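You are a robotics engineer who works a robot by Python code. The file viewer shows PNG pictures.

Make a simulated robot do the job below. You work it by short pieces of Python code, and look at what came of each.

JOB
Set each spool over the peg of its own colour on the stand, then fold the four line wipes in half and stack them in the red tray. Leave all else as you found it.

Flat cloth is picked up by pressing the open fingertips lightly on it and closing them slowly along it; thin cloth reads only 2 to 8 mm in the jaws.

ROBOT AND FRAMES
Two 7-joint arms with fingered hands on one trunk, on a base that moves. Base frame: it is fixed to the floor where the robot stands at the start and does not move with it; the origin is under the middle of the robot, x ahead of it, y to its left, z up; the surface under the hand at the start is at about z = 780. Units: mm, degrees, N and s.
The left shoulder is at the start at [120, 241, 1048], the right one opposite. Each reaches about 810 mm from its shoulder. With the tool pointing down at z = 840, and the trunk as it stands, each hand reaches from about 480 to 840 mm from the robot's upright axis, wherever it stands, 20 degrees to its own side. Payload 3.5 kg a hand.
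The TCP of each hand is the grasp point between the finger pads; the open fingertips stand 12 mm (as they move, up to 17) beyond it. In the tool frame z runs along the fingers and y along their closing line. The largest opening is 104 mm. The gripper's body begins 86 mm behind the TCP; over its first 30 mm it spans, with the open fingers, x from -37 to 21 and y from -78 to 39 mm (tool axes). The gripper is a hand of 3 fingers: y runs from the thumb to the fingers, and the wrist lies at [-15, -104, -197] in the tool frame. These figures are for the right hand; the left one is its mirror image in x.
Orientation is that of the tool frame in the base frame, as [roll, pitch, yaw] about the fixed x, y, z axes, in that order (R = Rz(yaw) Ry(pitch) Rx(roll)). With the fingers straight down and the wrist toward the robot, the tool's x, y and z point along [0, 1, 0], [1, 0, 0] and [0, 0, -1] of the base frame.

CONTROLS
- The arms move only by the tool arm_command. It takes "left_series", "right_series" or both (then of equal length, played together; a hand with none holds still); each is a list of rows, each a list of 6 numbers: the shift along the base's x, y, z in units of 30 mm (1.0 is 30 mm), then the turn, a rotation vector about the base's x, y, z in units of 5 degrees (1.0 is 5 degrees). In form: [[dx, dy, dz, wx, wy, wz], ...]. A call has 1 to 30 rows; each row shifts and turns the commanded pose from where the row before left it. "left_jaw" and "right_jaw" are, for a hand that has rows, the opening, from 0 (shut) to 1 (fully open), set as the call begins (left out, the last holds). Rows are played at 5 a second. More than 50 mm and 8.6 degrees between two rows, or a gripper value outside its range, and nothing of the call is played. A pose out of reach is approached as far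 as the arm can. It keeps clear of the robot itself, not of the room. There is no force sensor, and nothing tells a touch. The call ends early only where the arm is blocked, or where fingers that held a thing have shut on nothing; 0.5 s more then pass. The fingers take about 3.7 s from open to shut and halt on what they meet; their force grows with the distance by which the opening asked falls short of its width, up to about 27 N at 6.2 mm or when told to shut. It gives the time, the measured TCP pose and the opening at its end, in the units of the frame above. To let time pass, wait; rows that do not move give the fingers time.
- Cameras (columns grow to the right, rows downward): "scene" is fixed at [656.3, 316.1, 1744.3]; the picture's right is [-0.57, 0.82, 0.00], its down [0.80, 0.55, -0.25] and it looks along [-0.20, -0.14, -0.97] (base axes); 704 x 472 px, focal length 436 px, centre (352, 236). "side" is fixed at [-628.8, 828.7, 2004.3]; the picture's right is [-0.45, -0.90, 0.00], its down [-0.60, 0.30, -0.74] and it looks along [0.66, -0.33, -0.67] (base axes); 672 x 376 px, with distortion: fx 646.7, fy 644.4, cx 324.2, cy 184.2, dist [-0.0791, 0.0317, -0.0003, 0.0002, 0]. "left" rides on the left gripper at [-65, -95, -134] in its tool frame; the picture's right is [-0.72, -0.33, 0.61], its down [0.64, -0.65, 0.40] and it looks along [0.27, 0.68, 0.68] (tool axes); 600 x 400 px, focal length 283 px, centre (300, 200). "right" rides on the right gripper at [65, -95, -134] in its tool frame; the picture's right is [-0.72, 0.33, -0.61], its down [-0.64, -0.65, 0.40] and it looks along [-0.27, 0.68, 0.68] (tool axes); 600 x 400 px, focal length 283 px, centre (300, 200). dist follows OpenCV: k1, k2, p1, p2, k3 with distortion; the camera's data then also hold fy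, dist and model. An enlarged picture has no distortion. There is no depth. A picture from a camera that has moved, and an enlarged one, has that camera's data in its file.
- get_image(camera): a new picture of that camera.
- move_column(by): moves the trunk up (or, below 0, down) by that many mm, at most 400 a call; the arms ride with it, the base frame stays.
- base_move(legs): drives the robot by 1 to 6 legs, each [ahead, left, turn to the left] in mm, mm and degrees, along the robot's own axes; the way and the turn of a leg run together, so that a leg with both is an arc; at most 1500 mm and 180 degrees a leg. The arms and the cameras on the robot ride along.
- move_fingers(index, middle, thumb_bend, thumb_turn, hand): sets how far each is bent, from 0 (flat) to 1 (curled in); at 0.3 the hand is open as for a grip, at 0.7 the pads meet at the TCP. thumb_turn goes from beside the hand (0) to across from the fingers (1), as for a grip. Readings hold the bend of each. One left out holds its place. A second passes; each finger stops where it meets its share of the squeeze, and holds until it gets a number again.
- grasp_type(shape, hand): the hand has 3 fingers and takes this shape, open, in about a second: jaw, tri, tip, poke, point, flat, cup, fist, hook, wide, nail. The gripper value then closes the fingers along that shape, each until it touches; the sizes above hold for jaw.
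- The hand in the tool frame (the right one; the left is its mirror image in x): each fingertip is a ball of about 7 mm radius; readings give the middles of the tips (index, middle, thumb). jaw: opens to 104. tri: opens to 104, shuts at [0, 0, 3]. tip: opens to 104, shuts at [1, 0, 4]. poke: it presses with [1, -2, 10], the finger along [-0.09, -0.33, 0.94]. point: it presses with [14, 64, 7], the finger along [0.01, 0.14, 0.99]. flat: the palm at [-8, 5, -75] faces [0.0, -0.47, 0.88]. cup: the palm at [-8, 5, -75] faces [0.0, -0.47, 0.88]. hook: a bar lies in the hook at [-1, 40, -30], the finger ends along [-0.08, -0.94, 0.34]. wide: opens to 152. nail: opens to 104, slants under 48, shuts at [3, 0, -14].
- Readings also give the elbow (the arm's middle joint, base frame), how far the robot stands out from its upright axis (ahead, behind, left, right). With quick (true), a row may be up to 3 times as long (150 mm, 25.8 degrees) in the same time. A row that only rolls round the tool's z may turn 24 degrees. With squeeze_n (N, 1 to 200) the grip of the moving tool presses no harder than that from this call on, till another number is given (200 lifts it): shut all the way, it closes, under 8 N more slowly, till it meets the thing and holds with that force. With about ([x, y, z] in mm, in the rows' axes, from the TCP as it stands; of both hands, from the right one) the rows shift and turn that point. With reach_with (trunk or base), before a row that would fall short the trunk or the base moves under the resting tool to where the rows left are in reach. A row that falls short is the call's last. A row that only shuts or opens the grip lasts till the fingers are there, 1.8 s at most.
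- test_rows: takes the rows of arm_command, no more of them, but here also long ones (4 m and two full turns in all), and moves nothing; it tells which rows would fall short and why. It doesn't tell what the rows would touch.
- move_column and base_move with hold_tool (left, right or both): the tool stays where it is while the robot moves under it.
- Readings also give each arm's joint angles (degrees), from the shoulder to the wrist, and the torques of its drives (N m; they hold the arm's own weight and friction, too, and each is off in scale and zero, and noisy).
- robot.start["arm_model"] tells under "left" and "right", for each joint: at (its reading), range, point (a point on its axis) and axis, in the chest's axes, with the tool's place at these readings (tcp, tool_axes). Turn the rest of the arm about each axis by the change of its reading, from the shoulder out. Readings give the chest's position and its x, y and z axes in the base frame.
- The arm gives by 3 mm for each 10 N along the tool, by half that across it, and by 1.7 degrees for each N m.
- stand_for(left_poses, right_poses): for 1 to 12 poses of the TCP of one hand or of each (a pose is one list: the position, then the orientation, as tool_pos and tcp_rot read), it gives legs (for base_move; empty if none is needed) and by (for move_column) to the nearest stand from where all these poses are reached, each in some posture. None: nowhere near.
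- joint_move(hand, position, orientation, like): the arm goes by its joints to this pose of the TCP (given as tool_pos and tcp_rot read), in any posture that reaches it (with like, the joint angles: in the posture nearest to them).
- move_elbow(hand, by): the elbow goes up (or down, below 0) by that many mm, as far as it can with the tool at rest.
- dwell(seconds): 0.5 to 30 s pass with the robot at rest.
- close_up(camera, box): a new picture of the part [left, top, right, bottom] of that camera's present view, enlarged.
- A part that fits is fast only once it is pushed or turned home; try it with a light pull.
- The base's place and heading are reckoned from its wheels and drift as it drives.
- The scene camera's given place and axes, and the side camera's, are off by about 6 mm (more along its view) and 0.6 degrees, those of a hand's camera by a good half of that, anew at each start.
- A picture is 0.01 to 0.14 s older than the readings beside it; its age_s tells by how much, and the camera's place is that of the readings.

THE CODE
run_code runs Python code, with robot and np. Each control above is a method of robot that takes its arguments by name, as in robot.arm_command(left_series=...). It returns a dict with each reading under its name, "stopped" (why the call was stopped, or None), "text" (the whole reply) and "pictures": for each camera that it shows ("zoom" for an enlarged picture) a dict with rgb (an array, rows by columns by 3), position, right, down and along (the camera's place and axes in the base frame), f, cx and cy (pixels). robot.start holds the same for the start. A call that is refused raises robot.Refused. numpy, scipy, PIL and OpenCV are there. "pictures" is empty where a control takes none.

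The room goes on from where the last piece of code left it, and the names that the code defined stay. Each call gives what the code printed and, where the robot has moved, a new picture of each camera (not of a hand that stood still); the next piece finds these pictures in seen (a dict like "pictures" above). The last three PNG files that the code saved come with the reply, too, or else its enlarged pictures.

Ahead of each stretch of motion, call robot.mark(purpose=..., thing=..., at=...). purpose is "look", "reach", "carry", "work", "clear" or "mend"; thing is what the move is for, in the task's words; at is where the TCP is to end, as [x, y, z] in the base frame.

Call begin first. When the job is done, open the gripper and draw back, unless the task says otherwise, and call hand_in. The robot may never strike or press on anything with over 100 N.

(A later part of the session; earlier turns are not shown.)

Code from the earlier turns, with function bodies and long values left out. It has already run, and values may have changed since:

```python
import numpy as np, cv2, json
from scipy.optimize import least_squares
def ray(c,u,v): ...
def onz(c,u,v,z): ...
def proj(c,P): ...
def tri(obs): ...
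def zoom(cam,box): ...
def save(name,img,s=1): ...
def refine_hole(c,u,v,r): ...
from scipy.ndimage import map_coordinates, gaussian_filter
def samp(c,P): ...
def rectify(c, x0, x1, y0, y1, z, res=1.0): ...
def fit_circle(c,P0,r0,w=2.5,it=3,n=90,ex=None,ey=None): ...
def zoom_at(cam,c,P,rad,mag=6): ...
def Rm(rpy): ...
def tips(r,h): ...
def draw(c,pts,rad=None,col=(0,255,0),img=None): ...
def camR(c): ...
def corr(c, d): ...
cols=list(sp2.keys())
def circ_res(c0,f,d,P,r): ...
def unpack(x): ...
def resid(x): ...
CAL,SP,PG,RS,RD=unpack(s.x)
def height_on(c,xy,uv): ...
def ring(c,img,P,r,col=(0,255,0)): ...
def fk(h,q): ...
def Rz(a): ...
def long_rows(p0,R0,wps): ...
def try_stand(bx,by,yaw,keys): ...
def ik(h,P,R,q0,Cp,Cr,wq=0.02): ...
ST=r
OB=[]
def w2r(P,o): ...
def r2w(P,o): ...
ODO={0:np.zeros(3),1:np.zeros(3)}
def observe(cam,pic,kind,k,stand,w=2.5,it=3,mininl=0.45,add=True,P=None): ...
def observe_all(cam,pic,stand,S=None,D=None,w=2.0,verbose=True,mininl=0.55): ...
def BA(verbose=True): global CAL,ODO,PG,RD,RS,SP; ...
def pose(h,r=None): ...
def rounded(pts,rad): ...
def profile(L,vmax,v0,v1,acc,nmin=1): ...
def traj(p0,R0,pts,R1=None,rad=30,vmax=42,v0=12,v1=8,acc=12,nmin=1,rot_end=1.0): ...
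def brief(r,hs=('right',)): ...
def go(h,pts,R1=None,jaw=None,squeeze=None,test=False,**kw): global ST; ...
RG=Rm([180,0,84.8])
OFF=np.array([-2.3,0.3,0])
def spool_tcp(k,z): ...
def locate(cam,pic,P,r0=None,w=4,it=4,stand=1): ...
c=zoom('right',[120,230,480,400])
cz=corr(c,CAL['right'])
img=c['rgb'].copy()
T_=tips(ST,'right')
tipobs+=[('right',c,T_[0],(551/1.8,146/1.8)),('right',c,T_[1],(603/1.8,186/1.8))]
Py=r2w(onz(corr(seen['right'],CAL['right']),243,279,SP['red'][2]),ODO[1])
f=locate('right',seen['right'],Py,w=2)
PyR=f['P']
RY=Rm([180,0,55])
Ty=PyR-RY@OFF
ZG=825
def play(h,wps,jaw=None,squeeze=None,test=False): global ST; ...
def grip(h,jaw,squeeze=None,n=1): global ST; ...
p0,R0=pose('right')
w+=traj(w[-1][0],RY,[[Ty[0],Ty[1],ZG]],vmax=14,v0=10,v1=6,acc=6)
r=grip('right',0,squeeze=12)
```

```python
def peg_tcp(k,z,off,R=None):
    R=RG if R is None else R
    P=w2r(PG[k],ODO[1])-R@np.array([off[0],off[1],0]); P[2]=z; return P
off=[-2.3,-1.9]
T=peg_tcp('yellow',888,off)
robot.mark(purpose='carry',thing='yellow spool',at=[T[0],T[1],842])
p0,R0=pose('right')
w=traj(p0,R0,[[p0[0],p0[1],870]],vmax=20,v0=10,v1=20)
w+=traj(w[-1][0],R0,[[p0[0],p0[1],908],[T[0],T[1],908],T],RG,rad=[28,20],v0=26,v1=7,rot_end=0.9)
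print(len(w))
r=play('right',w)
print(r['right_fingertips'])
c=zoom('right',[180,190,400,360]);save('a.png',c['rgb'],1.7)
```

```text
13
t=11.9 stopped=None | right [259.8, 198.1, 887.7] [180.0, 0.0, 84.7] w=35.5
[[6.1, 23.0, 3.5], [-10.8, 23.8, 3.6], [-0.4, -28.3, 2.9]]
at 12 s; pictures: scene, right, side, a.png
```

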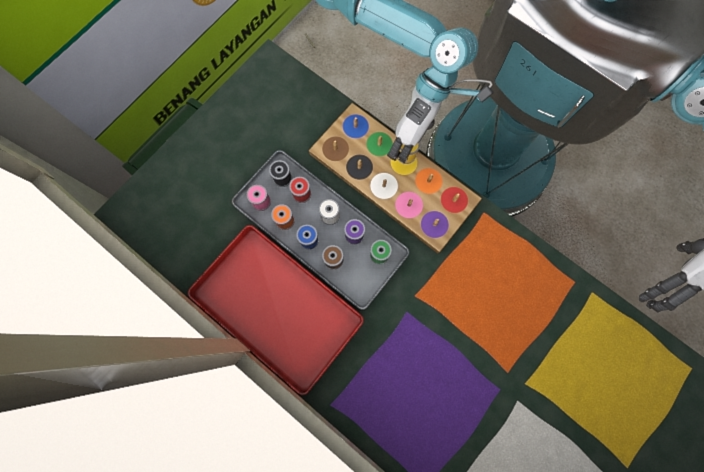

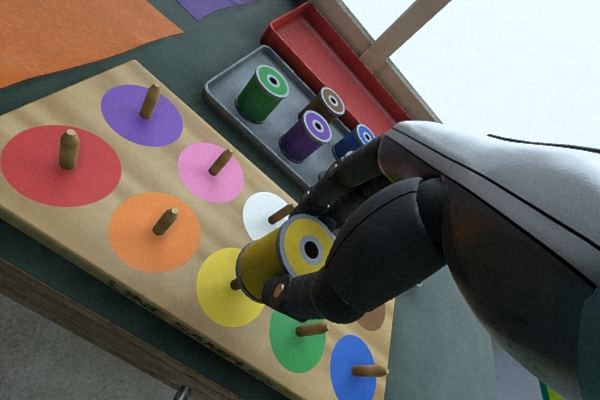

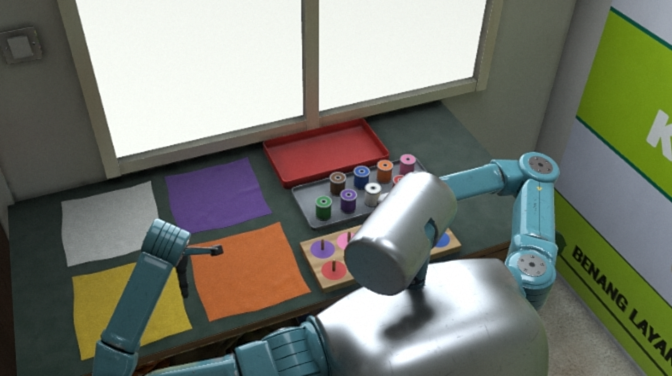

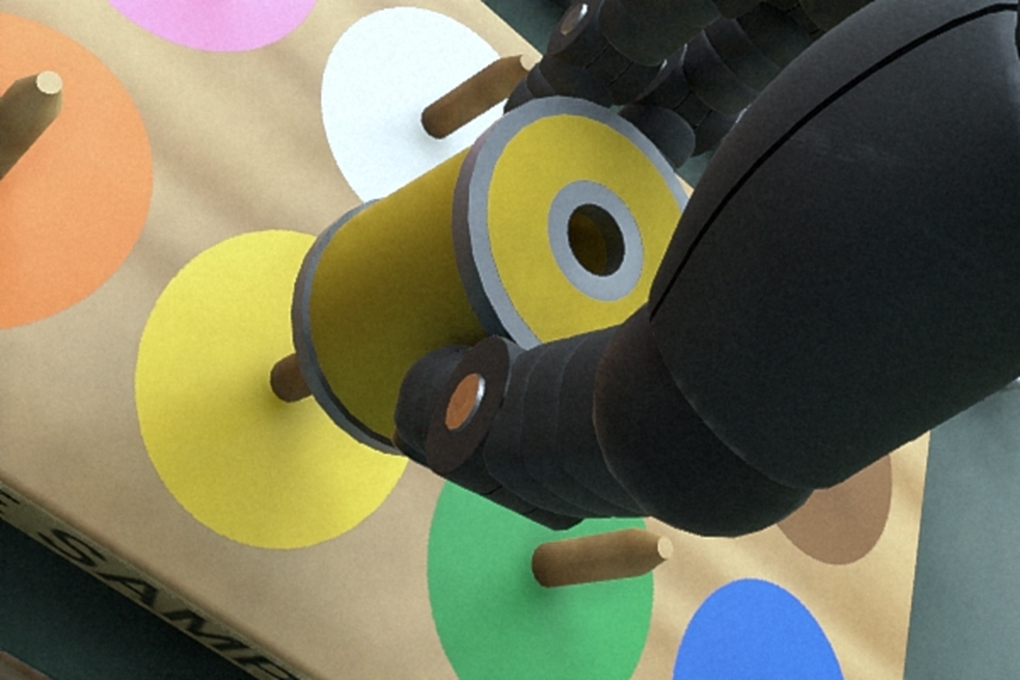

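```python
observe_all('right',seen['right'],1,S=['green','purple','brown','blue'],w=2.5)
s=BA()
RF=22.1; HS=50.0; RI=8.85
def frame(ax):
    ax=ax/np.linalg.norm(ax); e1=np.cross([0,1,0],ax);e1/=np.linalg.norm(e1); return e1,np.cross(ax,e1),ax
def spool_pts(x,c,H=None):
    H=HS if H is None else H
    top=x[:3]; e1,e2,ax=frame(np.array([x[3]/50,x[4]/50,1.]))
    v=c['position']-top; a0=np.arctan2(v@e2,v@e1); P=[];N=[];L=[]
    for lab,(r,h,a,n) in enumerate([(RS,0,np.pi,70),(RI,0,np.pi,40),(RF,-H,1.25,50)]):
        t=a0+np.linspace(-a,a,n,endpoint=False); D=np.cos(t)[:,None]*e1+np.sin(t)[:,None]*e2
        Tn=-np.sin(t)[:,None]*e1+np.cos(t)[:,None]*e2
        P.append(top+ax*h+r*D);N.append(Tn);L+=[lab]*n
    return np.vstack(P),np.vstack(N),np.array(L)
def fit_spool(c,top,freeH=False,ws=(3.5,2.0,1.2,0.8),tilt0=(0,0)):
    x=np.r_[top,tilt0,HS]; img=gaussian_filter(c['rgb'].astype(np.float32),(1,1,0))
    for wi,w in enumerate(ws):
        P,Tn,L=spool_pts(x,c,x[5]); uv=proj(c,P); t=proj(c,P+0.1*Tn)-uv; t/=np.linalg.norm(t,axis=1)[:,None]
        n=np.stack([t[:,1],-t[:,0]],1)
        ctr=np.array([proj(c,x[:3]) if l<2 else proj(c,x[:3]-[0,0,x[5]-8]) for l in L]); n*=np.sign(((uv-ctr)*n).sum(1))[:,None]
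        ppm=c['f']/((P-c['position'])@c['along'])
        ss=np.linspace(-1,1,41)[None,:]*(w*np.where(L==1,0.55,0.7)*ppm)[:,None]
        Q=uv[:,None,:]+ss[...,None]*n[:,None,:]
        I=np.stack([map_coordinates(img[...,i],[Q[...,1]-.5,Q[...,0]-.5],order=1,mode='nearest') for i in range(3)],-1)
        G=np.linalg.norm(np.gradient(I,axis=1),axis=2)/np.abs(ss[:,1:2]-ss[:,0:1])
        j=G.argmax(1); g=G.max(1); ok=(j>0)&(j<40)&(g>4)
        E=Q[np.arange(len(j)),j]
        def res(y):
            P2,_,_=spool_pts(y,c,y[5]); return np.r_[(((proj(c,P2)-E)*n).sum(1)/ppm)[ok],(y[5]-HS)*(0.001 if freeH else 50),(y[3:5]*(30 if freeH else 0.05))]
        s=least_squares(res,x,loss='cauchy',f_scale=max(0.1*w,0.12)); x=s.x
    rr=np.full(len(L),9.);rr[ok]=s.fun[:ok.sum()]
    ax=frame(np.array([x[3]/50,x[4]/50,1.]))[2]
    return dict(x=x,top=x[:3],bot=x[:3]-ax*x[5],ax=ax,inl=[round(float((abs(rr[L==l])<0.2).mean()),2) for l in range(3)])
def show_spool(c,F,name='a.png',s=1.5):
    img=c['rgb'].copy(); P,_,_=spool_pts(F['x'],c,F['x'][5])
    for p in proj(c,P): cv2.circle(img,(int((p[0]-.5)*16),int((p[1]-.5)*16)),14,(255,0,255),-1,cv2.LINE_AA,4)
    if name: save(name,img,s)
    return img
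cg=corr(zoom('right',[210,55,320,130]),CAL['right'])
F=fit_spool(cg,w2r(SP['green'],ODO[1]),freeH=True,ws=(3,2,1.2,.8));print(F,w2r(SP['green'],ODO[1]));show_spool(cg,F,'b.png')
ch=corr(zoom('right',[215,205,365,305]),CAL['right'])
p,R=pose('right')
F=fit_spool(ch,p+R@np.array([-2.3,-1.9,-11.7]));print(F,(F['top']-p)@R,(F['bot']-p)@R);show_spool(ch,F,'a.png')
print(w2r(PG['yellow'],ODO[1]))
```

```text
right D red [-0.1  0.1] 31.05 0.91
right D white [-0.2 -0.3] 31.37 0.69
right D purple [-0.   0.1] 31.14 0.96
right D green [-0.6 -0.3] 30.83 0.76
right D pink [-0.1  0.1] 31.14 0.96
right D orange [-0.2 -0. ] 31.09 1.0
right D blue [-0.5 -0.3] 31.1 0.71
right D brown [-0.5 -0.3] 31.1 0.63
right D yellow [-0.2 -0.1] 31.12 0.76
right S green [-0.4 -0.1] 19.14 1.0
right S purple [-0.4 -0.1] 19.12 1.0
right S brown [-0.6 -0.1] 19.11 1.0
right S blue [-0.8  0. ] 19.03 0.72
cost 63.8 273 z 836.6 802.9 r 19.15 31.14 {1: array([-0.27, -1.56, -0.21])}
scene [-0.63  0.19  0.47  4.61  6.41  2.22]
side [ 0.12  0.52 -0.04 -0.13 -1.08 -4.81]
left [ 0.18  0.03 -0.1  -0.22  1.25 -3.17]
right [ 0.19 -0.26 -0.19 -2.25  3.59  2.55]
{'x': array([ 4.67036877e+02,  2.66889944e+02,  8.36652223e+02,  3.13736170e-05,
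       -1.57402577e-04,  5.20894846e+01]), 'top': array([467.03687673, 266.88994379, 836.6522228 ]), 'bot': array([467.03684404, 266.89010777, 784.56273825]), 'ax': array([ 6.27472340e-07, -3.14805154e-06,  1.00000000e+00]), 'inl': [1.0, 1.0, 1.0]} [467.22682411 266.92797509 836.5856226 ]
{'x': array([ 2.57339769e+02,  1.96516229e+02,  9.00738795e+02,  3.56681099e-01,
       -4.09181011e-01,  5.00000681e+01]), 'top': array([257.33976918, 196.51622921, 900.73879549]), 'bot': array([256.98310861, 196.92538666, 850.74167363]), 'ax': array([ 0.0071332 , -0.00818314,  0.99994108]), 'inl': [0.6, 1.0, 0.8]} [ -1.80425266  -2.30341875 -13.03879549] [-1.42978942 -2.6963486  36.95832637]
[257.38862552 195.55856039 802.87220249]
at 12 s; pictures: b.png, a.png
```

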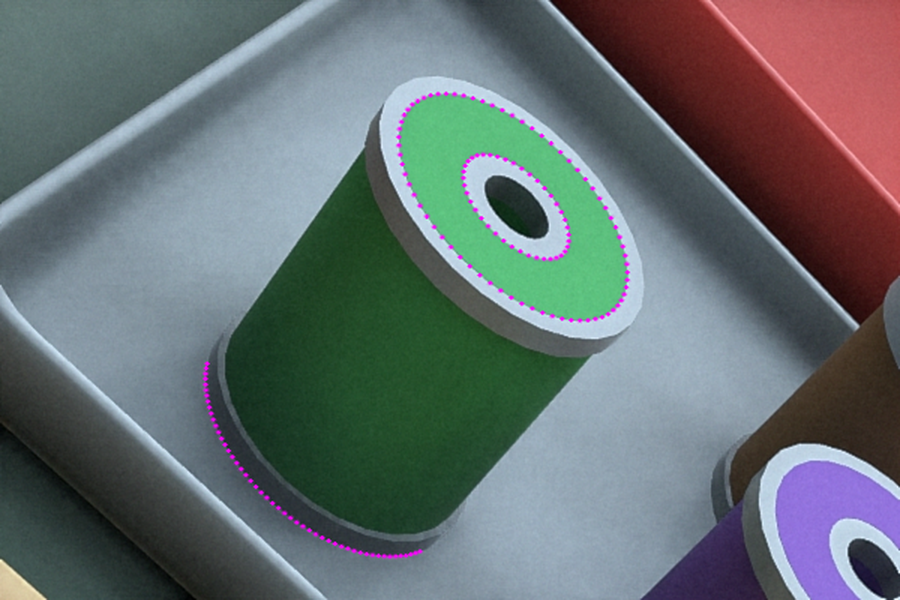

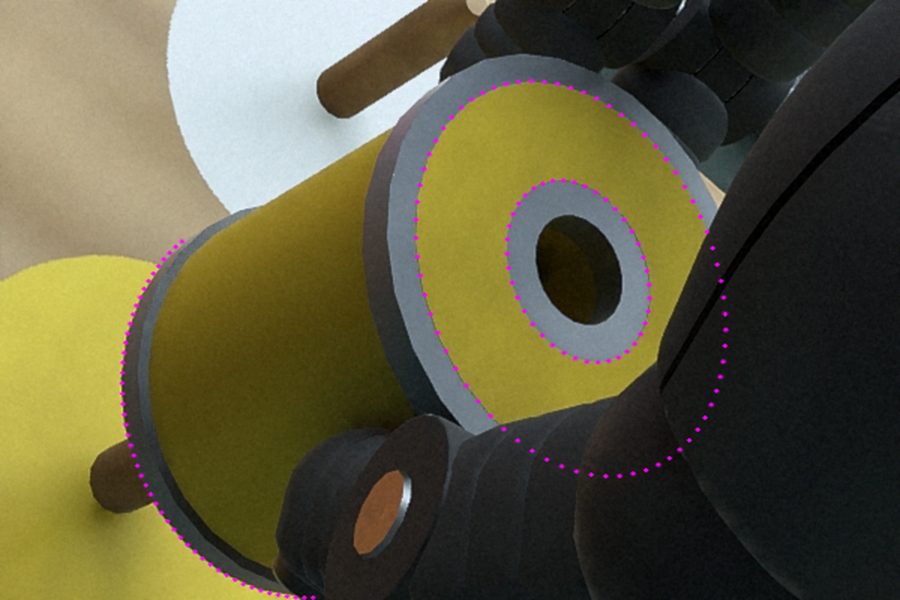

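```python
HS=52.1
def inhand(show='a.png'):
    ch=corr(zoom('right',[212,205,370,311]),CAL['right'])
    p,R=pose('right'); ft=np.array(ST['right_fingertips']); yc=((ft[0,1]+ft[1,1])/2+ft[2,1])/2+0.4
    F=fit_spool(ch,p+R@np.array([-1.8,yc,-12]),ws=(3,2,1.2,0.8,0.8))
    F['top_t']=(F['top']-p)@R; F['bot_t']=(F['bot']-p)@R
    print('in hand: yc',round(yc,1),'top',F['top_t'].round(1),'bot',F['bot_t'].round(1),F['inl'])
    F['img']=show_spool(ch,F,show); return F
F=inhand()
f=locate('right',seen['right'],PG['yellow'],RD,w=2);print(f['P'],F['bot'],F['top'])
```

```text
in hand: yc -2.1 top [ -2.4  -1.4 -11.9] bot [-2.5 -1.2 40.2] [0.63, 1.0, 0.96]
[257.47166531 195.54108938 802.87220249] [258.37486659 195.72744073 847.48760417] [258.2161737  195.82215124 899.58727568]
at 12 s; pictures: a.png
```

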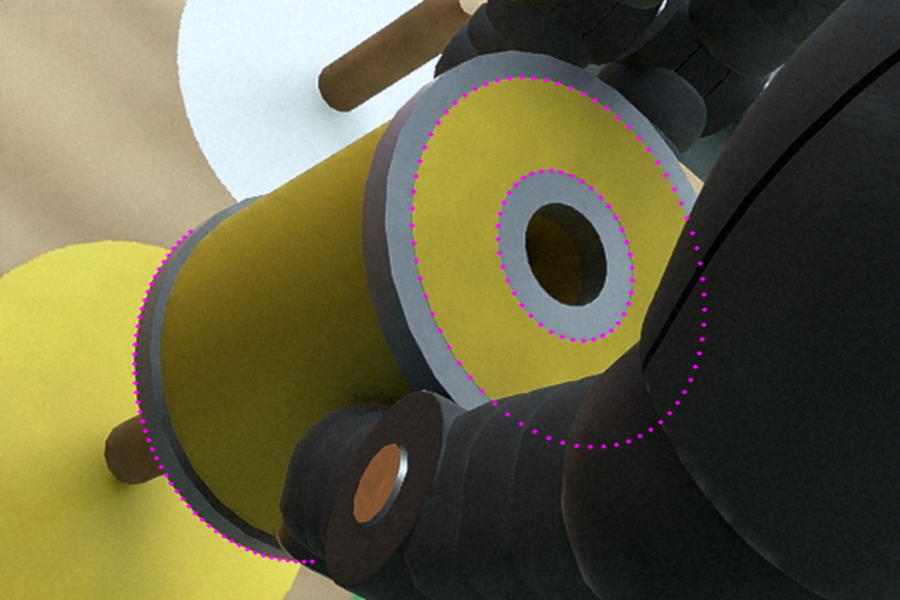

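```python
def lower(k,F,Ppeg):
    p,R=pose('right'); d=Ppeg-F['bot']; print('corr',d.round(1))
    zt=p[2]+d[2]+0.3
    x,y=p[0]+d[0],p[1]+d[1]
    w=[(np.array([x,y,z]),R) for z in (p[2]-3,p[2]-9,p[2]-17,p[2]-27,zt+7,zt+2,zt)]
    return play('right',w)
r=lower('yellow',F,f['P'])
F2=inhand()
print(F2['bot'])
```

```text
corr [ -0.9  -0.2 -44.6]
t=13.5 stopped=None | right [259.4, 198.0, 844.2] [180.0, -0.1, 84.7] w=35.5
in hand: yc -2.1 top [ -2.4  -1.2 -12. ] bot [-2.6 -1.1 40.1] [0.63, 1.0, 0.96]
[258.10646054 195.61612412 804.05998125]
at 14 s; pictures: scene, right, side, a.png
```

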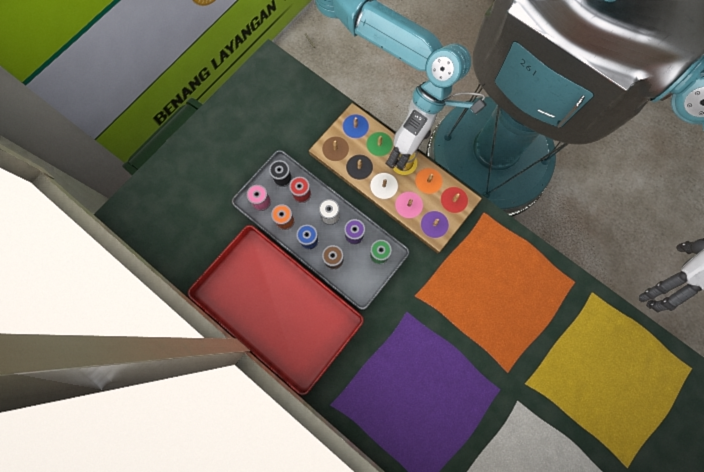

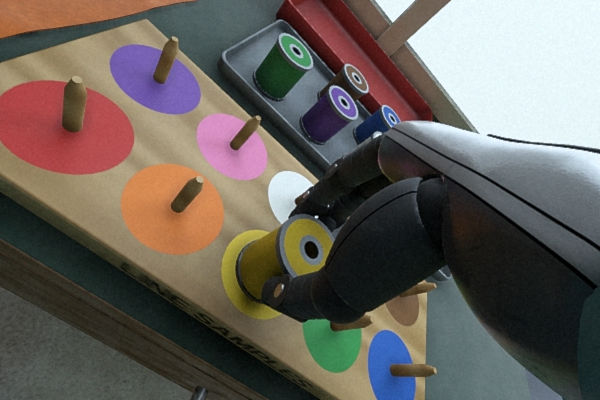

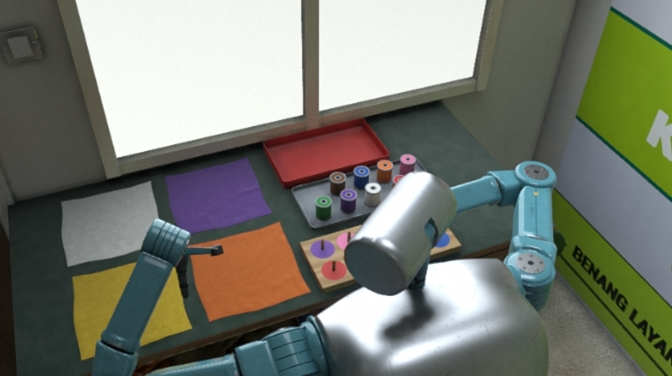

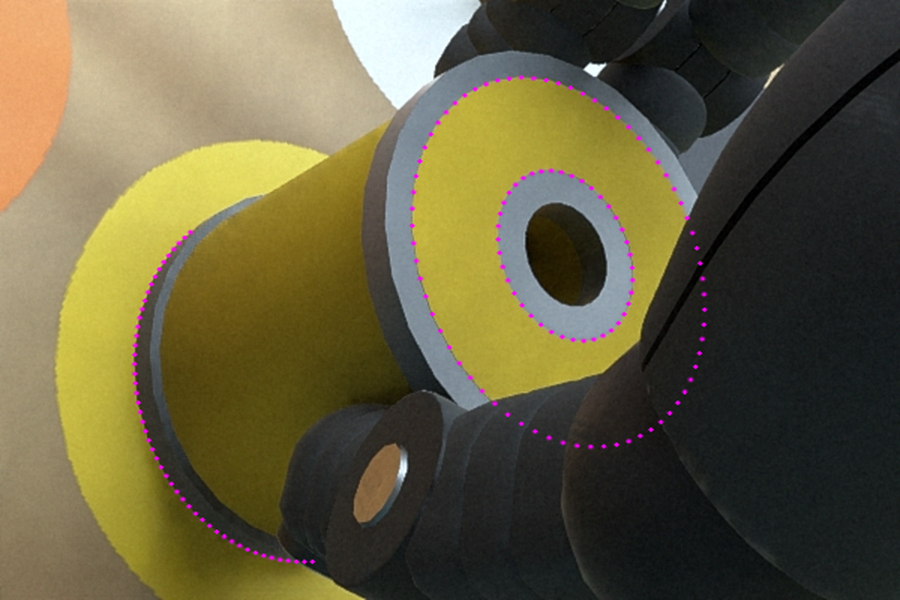

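```python
JO=57/104
OFF=np.array([-2.3,-0.5,0])
def pics(): return ST['pictures']
def reach(k,prev,R=None):
    R=RG if R is None else R
    T=w2r(SP[k],ODO[1])-R@OFF
    p0,R0=pose('right')
    robot.mark(purpose='clear',thing=prev+' spool',at=[p0[0],p0[1],885])
    grip('right',JO)
    robot.mark(purpose='reach',thing=k+' spool',at=[T[0],T[1],ZG])
    p0,R0=pose('right')
    w=traj(p0,R0,[[p0[0],p0[1],892],[T[0],T[1],888],[T[0],T[1],857]],R,rad=[20,28],v0=13,v1=9,acc=13)
    return play('right',w)
def take(k):
    f=locate('right',pics()['right'],SP[k],w=3.0)
    print(k,'seen',None if f is None else ((f['W']-SP[k]).round(1),round(f['r'],2),round(f['inl'],2)))
    assert f is not None and f['inl']>0.5 and abs(f['r']-RS)<0.5, 'spool not where expected'
    p0,R=pose('right'); T=f['P']-R@OFF
    play('right',[(np.array([T[0],T[1],z]),R) for z in (850,839,829,824.5)])
    r=grip('right',0,squeeze=12)
    assert 32<r['right_width']<42,'grip width'
    F=inhand(None); assert F['inl'][1]>0.7
    return F
def carry(k,F):
    T=peg_tcp(k,888,F['bot_t']); p0,R0=pose('right')
    robot.mark(purpose='carry',thing=k+' spool',at=[T[0],T[1],843])
    w=traj(p0,R0,[[p0[0],p0[1],911],[T[0],T[1],909],T],RG,rad=[26,16],v0=11,v1=7,acc=12)
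    r=play('right',w); assert not r['stopped']
    F=inhand()
    f=locate('right',pics()['right'],PG[k],RD,w=2.5)
    print('peg',(f['W']-PG[k]).round(1),round(f['r'],2),round(f['inl'],2))
    assert f['inl']>0.4 and np.linalg.norm(f['W']-PG[k])<2 and F['inl'][1]>0.7 and F['inl'][2]>0.5 and np.linalg.norm((F['top']-F['bot'])[:2])<2.0
    r=lower(k,F,f['P']-[0,0,0.6]); assert not r['stopped']
    F2=inhand(); print('bottom at',F2['bot'].round(1),'peg',f['P'].round(1))
    assert F2['bot'][2]<805.5
reach('green','yellow'); F=take('green'); carry('green',F)
```

```text
t=14.9 stopped=None | right [259.4, 198.0, 844.3] [180.0, 0.0, 84.7] w=55.4
t=17.4 stopped=None | right [467.8, 268.8, 856.1] [180.0, 0.0, 84.6] w=55.4
Traceback (most recent call last):
  File "code23", line 37, in <module>
    reach('green','yellow'); F=take('green'); carry('green',F)
                               ~~~~^^^^^^^^^
  File "code23", line 16, in take
    f=locate('right',pics()['right'],SP[k],w=3.0)
                     ~~~~~~^^^^^^^^^
KeyError: 'right'
at 17 s; pictures: scene, right, side
```

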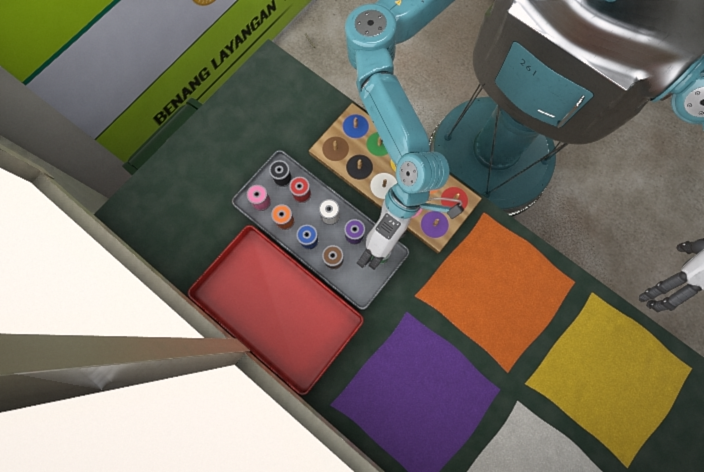

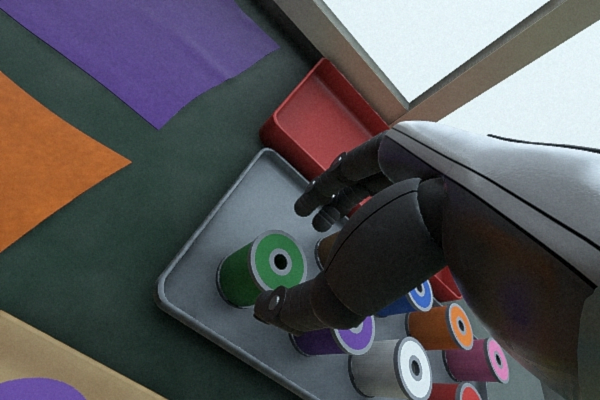

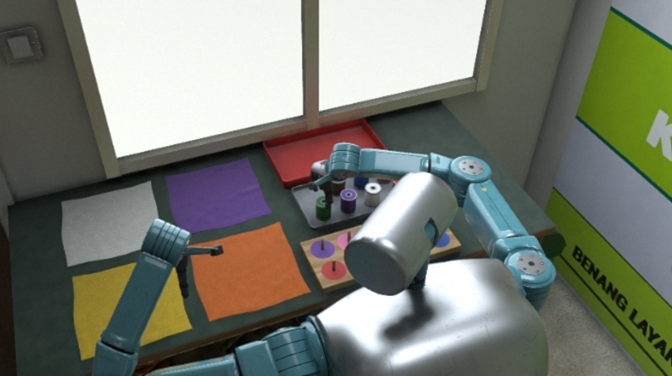

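```python
def pic(cam): return robot.get_image(camera=cam)['pictures'][cam]
def pics(): return {'right':pic('right')}
F=take('green'); carry('green',F)
```

```text
green seen (array([ 0.2,  0. , -0. ]), np.float64(19.19), 0.84)
t=18.4 stopped=None | right [467.6, 269.9, 825.1] [180.0, 0.0, 84.7] w=55.4
t=19.9 stopped=None | right [467.7, 269.7, 824.5] [180.0, 0.0, 84.7] w=36.0
in hand: yc -1.0 top [ -3.4  -0.8 -12.5] bot [-3.4 -0.9 39.6] [0.59, 1.0, 0.74]
t=22.8 stopped=None | right [251.9, 126.9, 888.1] [180.0, -0.1, 84.7] w=32.8
in hand: yc -1.1 top [ -2.8  -0.9 -11.8] bot [-2.4 -0.9 40.3] [0.59, 1.0, 0.98]
peg [ 0.4 -0.  -0. ] 31.12 0.78
corr [  0.4  -1.  -45.5]
t=24.3 stopped=None | right [252.6, 125.8, 843.3] [180.0, 0.0, 84.7] w=33.2
in hand: yc -1.0 top [ -2.9  -0.7 -11.9] bot [-2.7 -0.9 40.1] [0.59, 1.0, 0.94]
bottom at [251.4 123.2 803.2] peg [251.2 123.7 802.9]
at 24 s; pictures: scene, right, side, a.png
```

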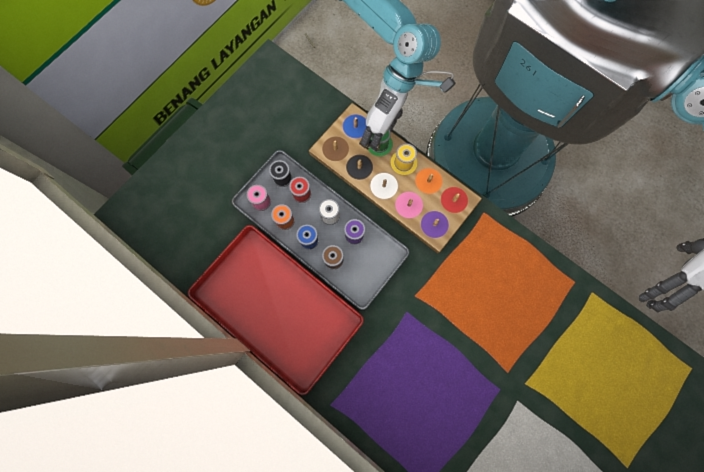

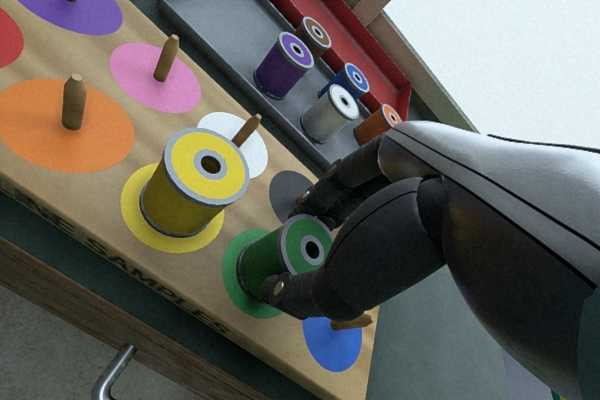

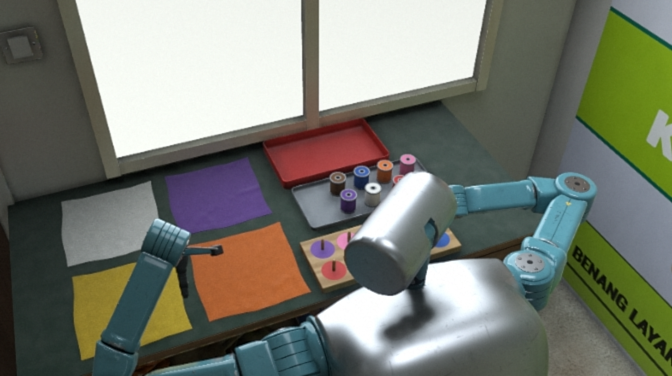

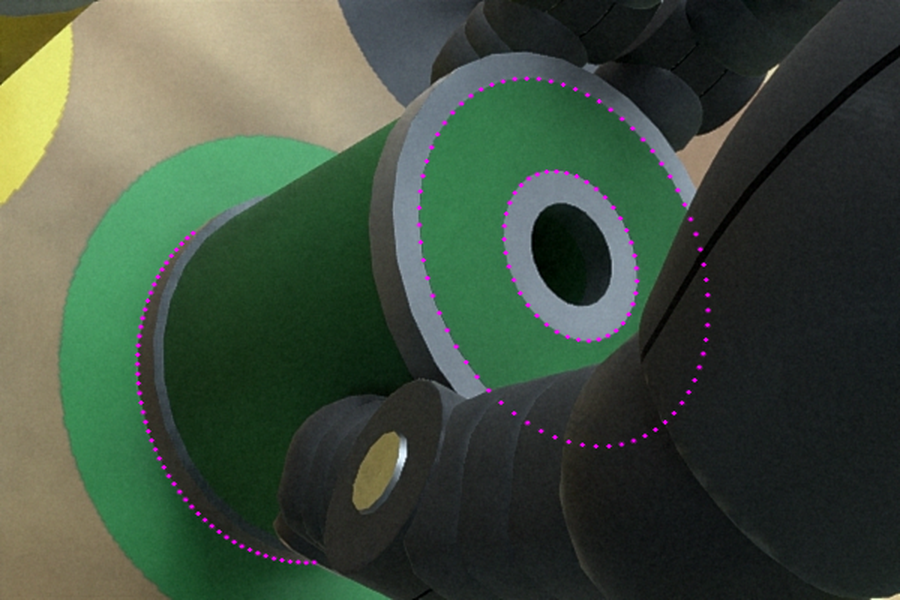

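```python
p,R=pose('right'); cc=corr(seen['right'],CAL['right'])
def tool_ray(u,v,x):
    o,d=ray(cc,u,v); o=(o-p)@R; d=d@R; return (o+d*(x-o[0])/d[0]).round(1)
for x in (6,8,10): print('cap open57',tool_ray(274.5,301,x),' cap closed',tool_ray(279,287,x),'cap open104',tool_ray(264,321,x))
# outer outline of thumb at opening 57
for uv in [(254,314),(262,321),(280,327),(297,334),(325,329),(350,329)]: print(uv,tool_ray(*uv,0),tool_ray(*uv,4))
print(ST['right_fingertips'])
```

```text
cap open57 [  6.  -38.9 -11.2]  cap closed [  6.  -30.8  -9.5] cap open104 [  6.  -48.8  -9.6]
cap open57 [  8.  -40.9 -15.3]  cap closed [  8.  -33.  -13.7] cap open104 [  8.  -50.5 -13.7]
cap open57 [ 10.  -42.8 -19.4]  cap closed [ 10.  -35.3 -17.8] cap open104 [ 10.  -52.1 -17.9]
(254, 314) [ -0.  -38.   18.3] [  4.  -41.6   9. ]
(262, 321) [  0.  -43.7   5.1] [  4.  -47.   -3.4]
(280, 327) [  0.  -49.  -14.8] [  4.  -51.9 -22. ]
(297, 334) [  0.  -53.5 -30. ] [  4.  -56.1 -36.3]
(325, 329) [ -0.  -53.  -46.6] [  4.  -55.7 -51.8]
(350, 329) [  0.  -54.3 -59.4] [  4.  -56.9 -63.8]
[[6.5, 22.6, 3.4], [-12.2, 25.3, 3.9], [-0.5, -26.8, 3.1]]
at 24 s; pictures: none, as the robot has not moved
```

```python
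R65=Rm([180,0,65])
def chk(keys,R):
    w=[(pose('right')[0]+[0,0,50],pose('right')[1])]
    for k in keys:
        s=w2r(SP[k],ODO[1]);g=w2r(PG[k],ODO[1])
        w+=[([s[0],s[1],890],R),([s[0],s[1],825],R),([s[0],s[1],910],R),([g[0],g[1],910],R),([g[0],g[1],843],R)]
    print(keys,robot.test_rows(right_series=long_rows(*pose('right'),w))['text'].split('\n')[0])
chk(['blue','white','brown','orange'],R65);chk(['red','purple','pink','black'],R65)
```

```text
['blue', 'white', 'brown', 'orange'] every row is in reach
['red', 'purple', 'pink', 'black'] every row is in reach
at 24 s; pictures: scene, side
```

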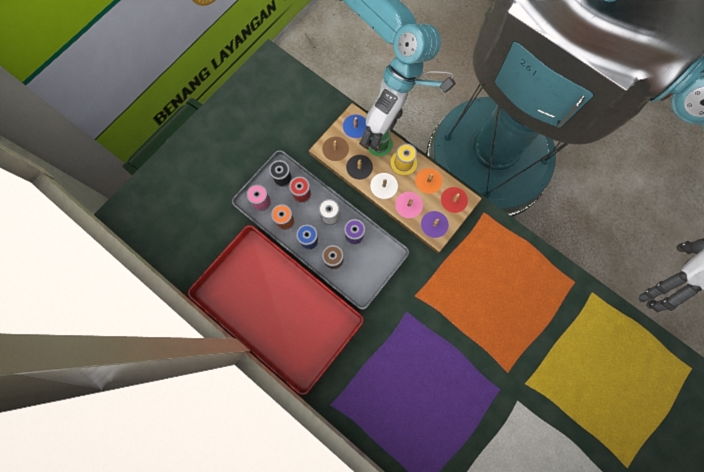

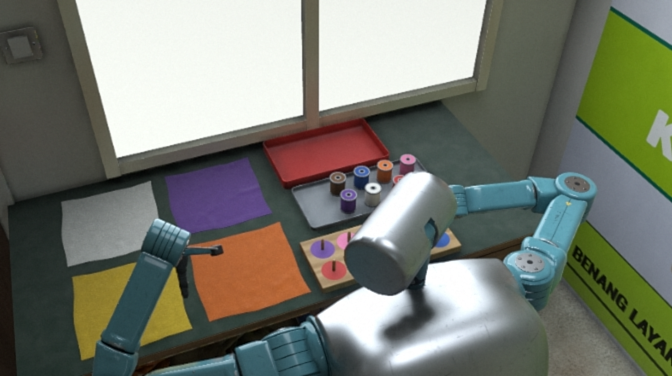

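```python
RG=R65
OFF=np.array([-2.0,-0.7,0])
def take(k):
    f=locate('right',pics()['right'],SP[k],w=3.0)
    print(k,'seen',None if f is None else ((f['W']-SP[k]).round(1),round(f['r'],2),round(f['inl'],2)))
    assert f is not None and f['inl']>0.5 and abs(f['r']-RS)<0.5, 'spool not where expected'
    p0,R=pose('right'); T=f['P']-R@OFF
    play('right',[(np.array([T[0],T[1],z]),R) for z in (850,839,829,824.5)])
    r=grip('right',0,squeeze=12)
    assert 30<r['right_width']<42,'grip width'
    F=inhand(None); assert F['inl'][1]>0.7
    return F
reach('blue','green'); F=take('blue'); carry('blue',F)
```

```text
t=25.7 stopped=None | right [252.6, 125.7, 843.4] [180.0, 0.0, 84.7] w=57.0
t=28.3 stopped=None | right [529.3, 118.7, 856.5] [180.0, 0.0, 65.3] w=57.5
blue seen (array([ 0.7,  0. , -0. ]), np.float64(19.18), 0.83)
t=29.5 stopped=None | right [530.8, 119.0, 824.7] [180.0, 0.0, 65.4] w=57.5
t=31.2 stopped=None | right [530.8, 118.9, 824.8] [180.0, 0.0, 65.4] w=36.6
in hand: yc -1.7 top [ -2.4  -1.7 -12.2] bot [-2.5 -1.7 39.9] [0.6, 1.0, 0.8]
t=34.2 stopped=None | right [246.6, 53.7, 887.3] [179.9, 0.0, 64.9] w=35.9
in hand: yc -1.8 top [ -2.5  -1.5 -12.1] bot [-2.7 -1.8 40. ] [0.6, 1.0, 0.9]
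peg [ 0.6  0.  -0. ] 31.15 0.83
corr [  1.    0.3 -45. ]
t=35.9 stopped=None | right [247.9, 54.6, 843.0] [180.0, 0.0, 64.9] w=36.0
in hand: yc -1.8 top [ -2.7  -1.6 -11.8] bot [-2.8 -1.7 40.3] [0.63, 1.0, 0.94]
bottom at [245.2  52.8 802.7] peg [244.9  52.3 802.9]
at 36 s; pictures: scene, right, side, a.png
```

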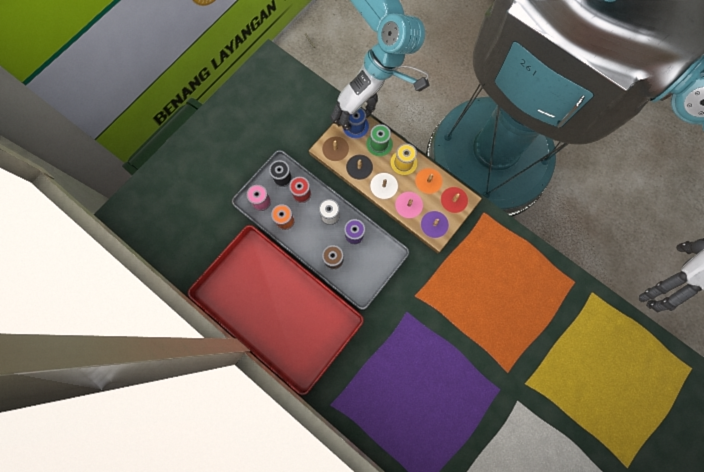

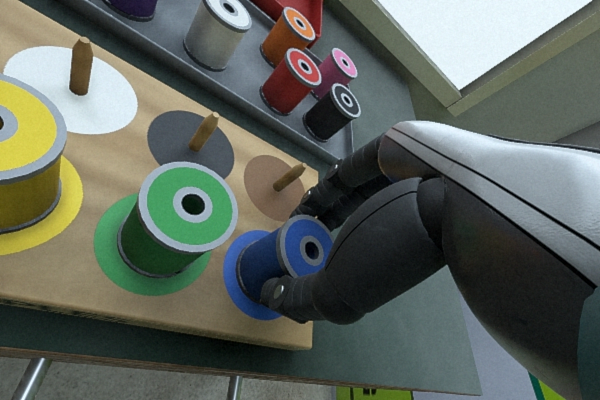

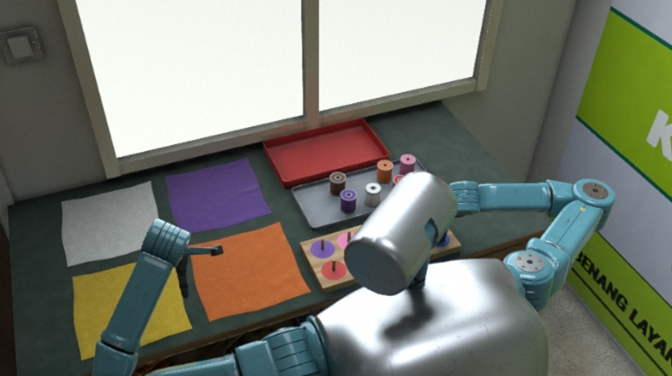

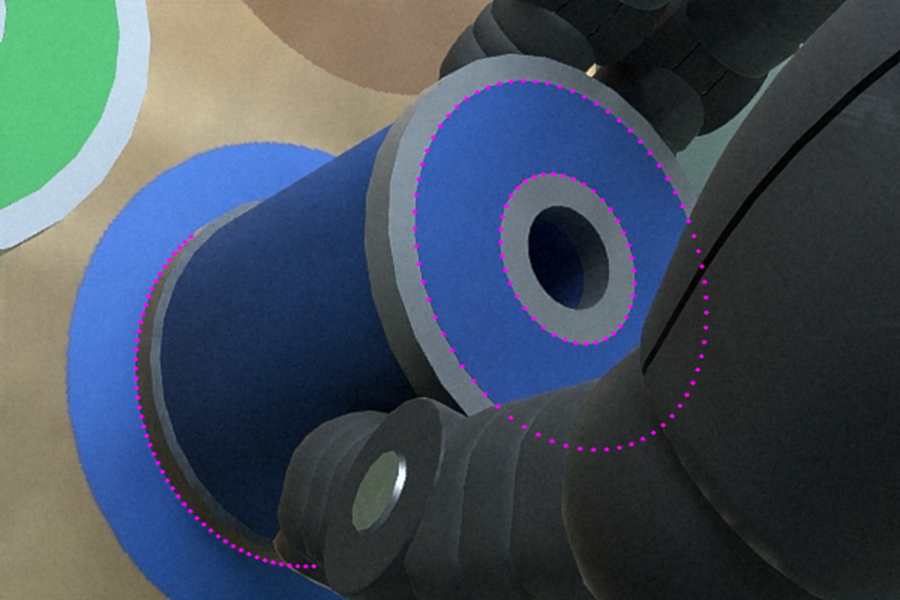

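```python
reach('white','blue'); F=take('white'); carry('white',F)
reach('brown','white'); F=take('brown'); carry('brown',F)
```

```text
t=37.1 stopped=None | right [247.8, 54.3, 842.8] [180.0, 0.0, 64.9] w=56.1
t=39.6 stopped=None | right [455.9, 125.0, 857.3] [180.0, 0.0, 64.9] w=56.4
white seen (array([ 0.6, -0. , -0. ]), np.float64(19.18), 0.89)
t=40.8 stopped=None | right [456.8, 125.5, 824.0] [180.0, 0.0, 64.9] w=56.4
t=42.3 stopped=None | right [456.8, 125.6, 824.2] [180.0, 0.0, 64.9] w=38.6
in hand: yc -0.6 top [ -2.5  -0.5 -13.6] bot [-1.3 -0.8 38.4] [0.6, 1.0, 0.78]
t=44.6 stopped=None | right [332.2, 189.5, 887.9] [180.0, 0.0, 64.9] w=37.6
in hand: yc -0.6 top [ -2.7  -1.  -13.3] bot [-1.  -0.6 38.8] [0.61, 1.0, 0.96]
peg [ 0.6  0.  -0. ] 31.26 0.77
corr [  0.6  -0.1 -46.8]
t=46.3 stopped=None | right [333.0, 189.5, 841.9] [179.9, -0.1, 64.9] w=37.6
in hand: yc -0.6 top [ -2.2  -0.8 -13.3] bot [-1.8 -0.6 38.8] [0.6, 1.0, 0.92]
bottom at [331.8 188.1 803.1] peg [331.8 188.8 802.9]
t=47.7 stopped=None | right [332.7, 189.1, 841.3] [180.0, 0.0, 64.9] w=56.1
t=50.0 stopped=None | right [536.0, 190.0, 857.8] [180.0, 0.0, 64.9] w=56.3
brown seen (array([ 0.7,  0.1, -0. ]), np.float64(19.18), 0.88)
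t=51.2 stopped=None | right [536.9, 191.1, 823.6] [180.0, 0.0, 64.9] w=56.3
t=52.6 stopped=None | right [537.0, 190.8, 823.9] [180.0, 0.0, 64.9] w=38.8
in hand: yc -0.5 top [ -2.4   0.3 -13.5] bot [-2.4 -0.4 38.6] [0.61, 1.0, 0.76]
t=55.4 stopped=None | right [319.5, 47.6, 887.9] [180.0, -0.1, 64.9] w=36.4
in hand: yc -0.5 top [ -2.6  -0.2 -13. ] bot [-2.7 -0.9 39.1] [0.59, 1.0, 0.92]
peg [ 0.6 -0.1 -0. ] 31.3 0.74
corr [  1.2  -0.2 -46.5]
t=57.1 stopped=None | right [320.8, 47.8, 842.0] [180.0, 0.0, 64.9] w=36.4
in hand: yc -1.0 top [ -2.6  -0.4 -13.2] bot [-2.7 -0.9 38.9] [0.6, 1.0, 0.8]
bottom at [318.8  45.7 803.1] peg [318.8  45.5 802.9]
at 57 s; pictures: scene, right, side, a.png
```

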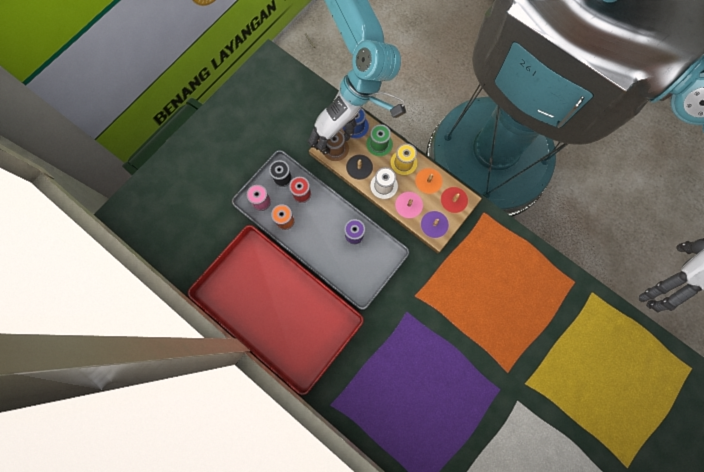

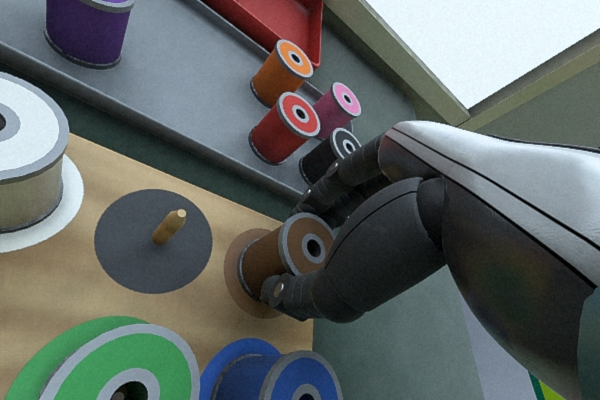

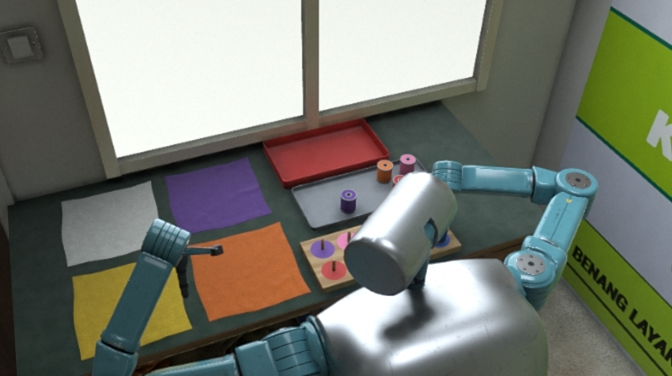

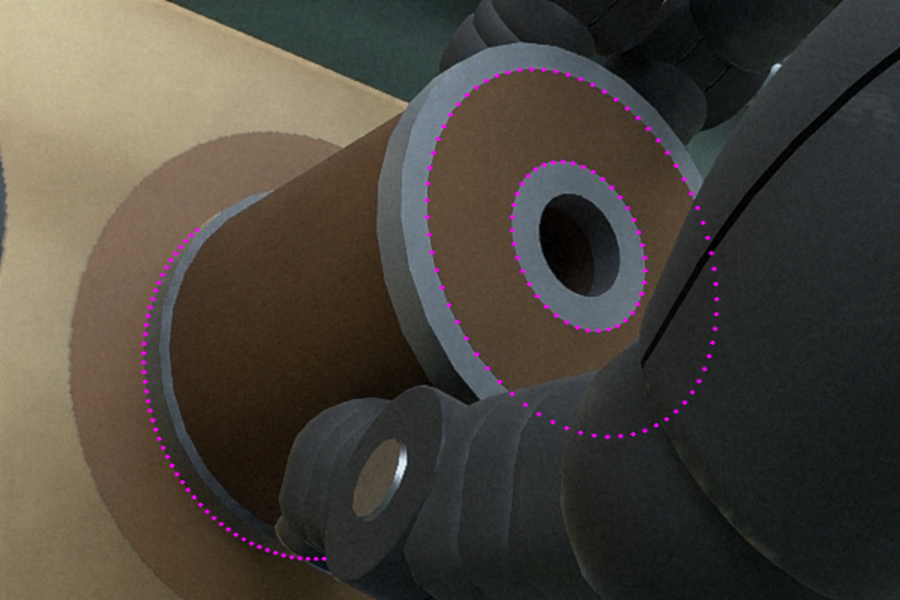

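```python
ODO[1]=ODO[1]+[0.6,0,0]
reach('orange','brown'); F=take('orange'); carry('orange',F)
reach('red','orange'); F=take('red'); carry('red',F)
```

```text
t=58.4 stopped=None | right [320.8, 47.7, 841.8] [180.0, 0.0, 64.9] w=56.6
t=60.6 stopped=None | right [524.1, 47.0, 856.7] [180.0, 0.0, 64.9] w=56.8
orange seen (array([ 0.1,  0. , -0. ]), np.float64(19.16), 0.84)
t=61.7 stopped=None | right [523.4, 46.3, 824.5] [180.0, 0.0, 64.9] w=56.8
t=63.2 stopped=None | right [523.5, 46.3, 825.0] [180.0, 0.0, 64.9] w=36.7
in hand: yc -2.0 top [ -0.6  -1.2 -12.7] bot [-1.9 -1.9 39.4] [0.63, 1.0, 0.78]
t=66.4 stopped=None | right [266.6, 268.3, 888.1] [-179.9, 0.0, 65.3] w=36.6
in hand: yc -1.9 top [ -0.5  -1.  -12.6] bot [-2.9 -1.6 39.4] [0.63, 1.0, 0.9]
peg [ 0.1 -0.  -0. ] 31.1 0.81
Traceback (most recent call last):
  File "code29", line 3, in <module>
    reach('orange','brown'); F=take('orange'); carry('orange',F)
                                               ~~~~~^^^^^^^^^^^^
  File "code23", line 33, in carry
    assert f['inl']>0.4 and np.linalg.norm(f['W']-PG[k])<2 and F['inl'][1]>0.7 and F['inl'][2]>0.5 and np.linalg.norm((F['top']-F['bot'])[:2])<2.0
           ^^^^^^^^^^^^^^^^^^^^^^^^^^^^^^^^^^^^^^^^^^^^^^^^^^^^^^^^^^^^^^^^^^^^^^^^^^^^^^^^^^^^^^^^^^^^^^^^^^^^^^^^^^^^^^^^^^^^^^^^^^^^^^^^^^^^^^^
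AssertionError
at 66 s; pictures: scene, right, side, a.png
```

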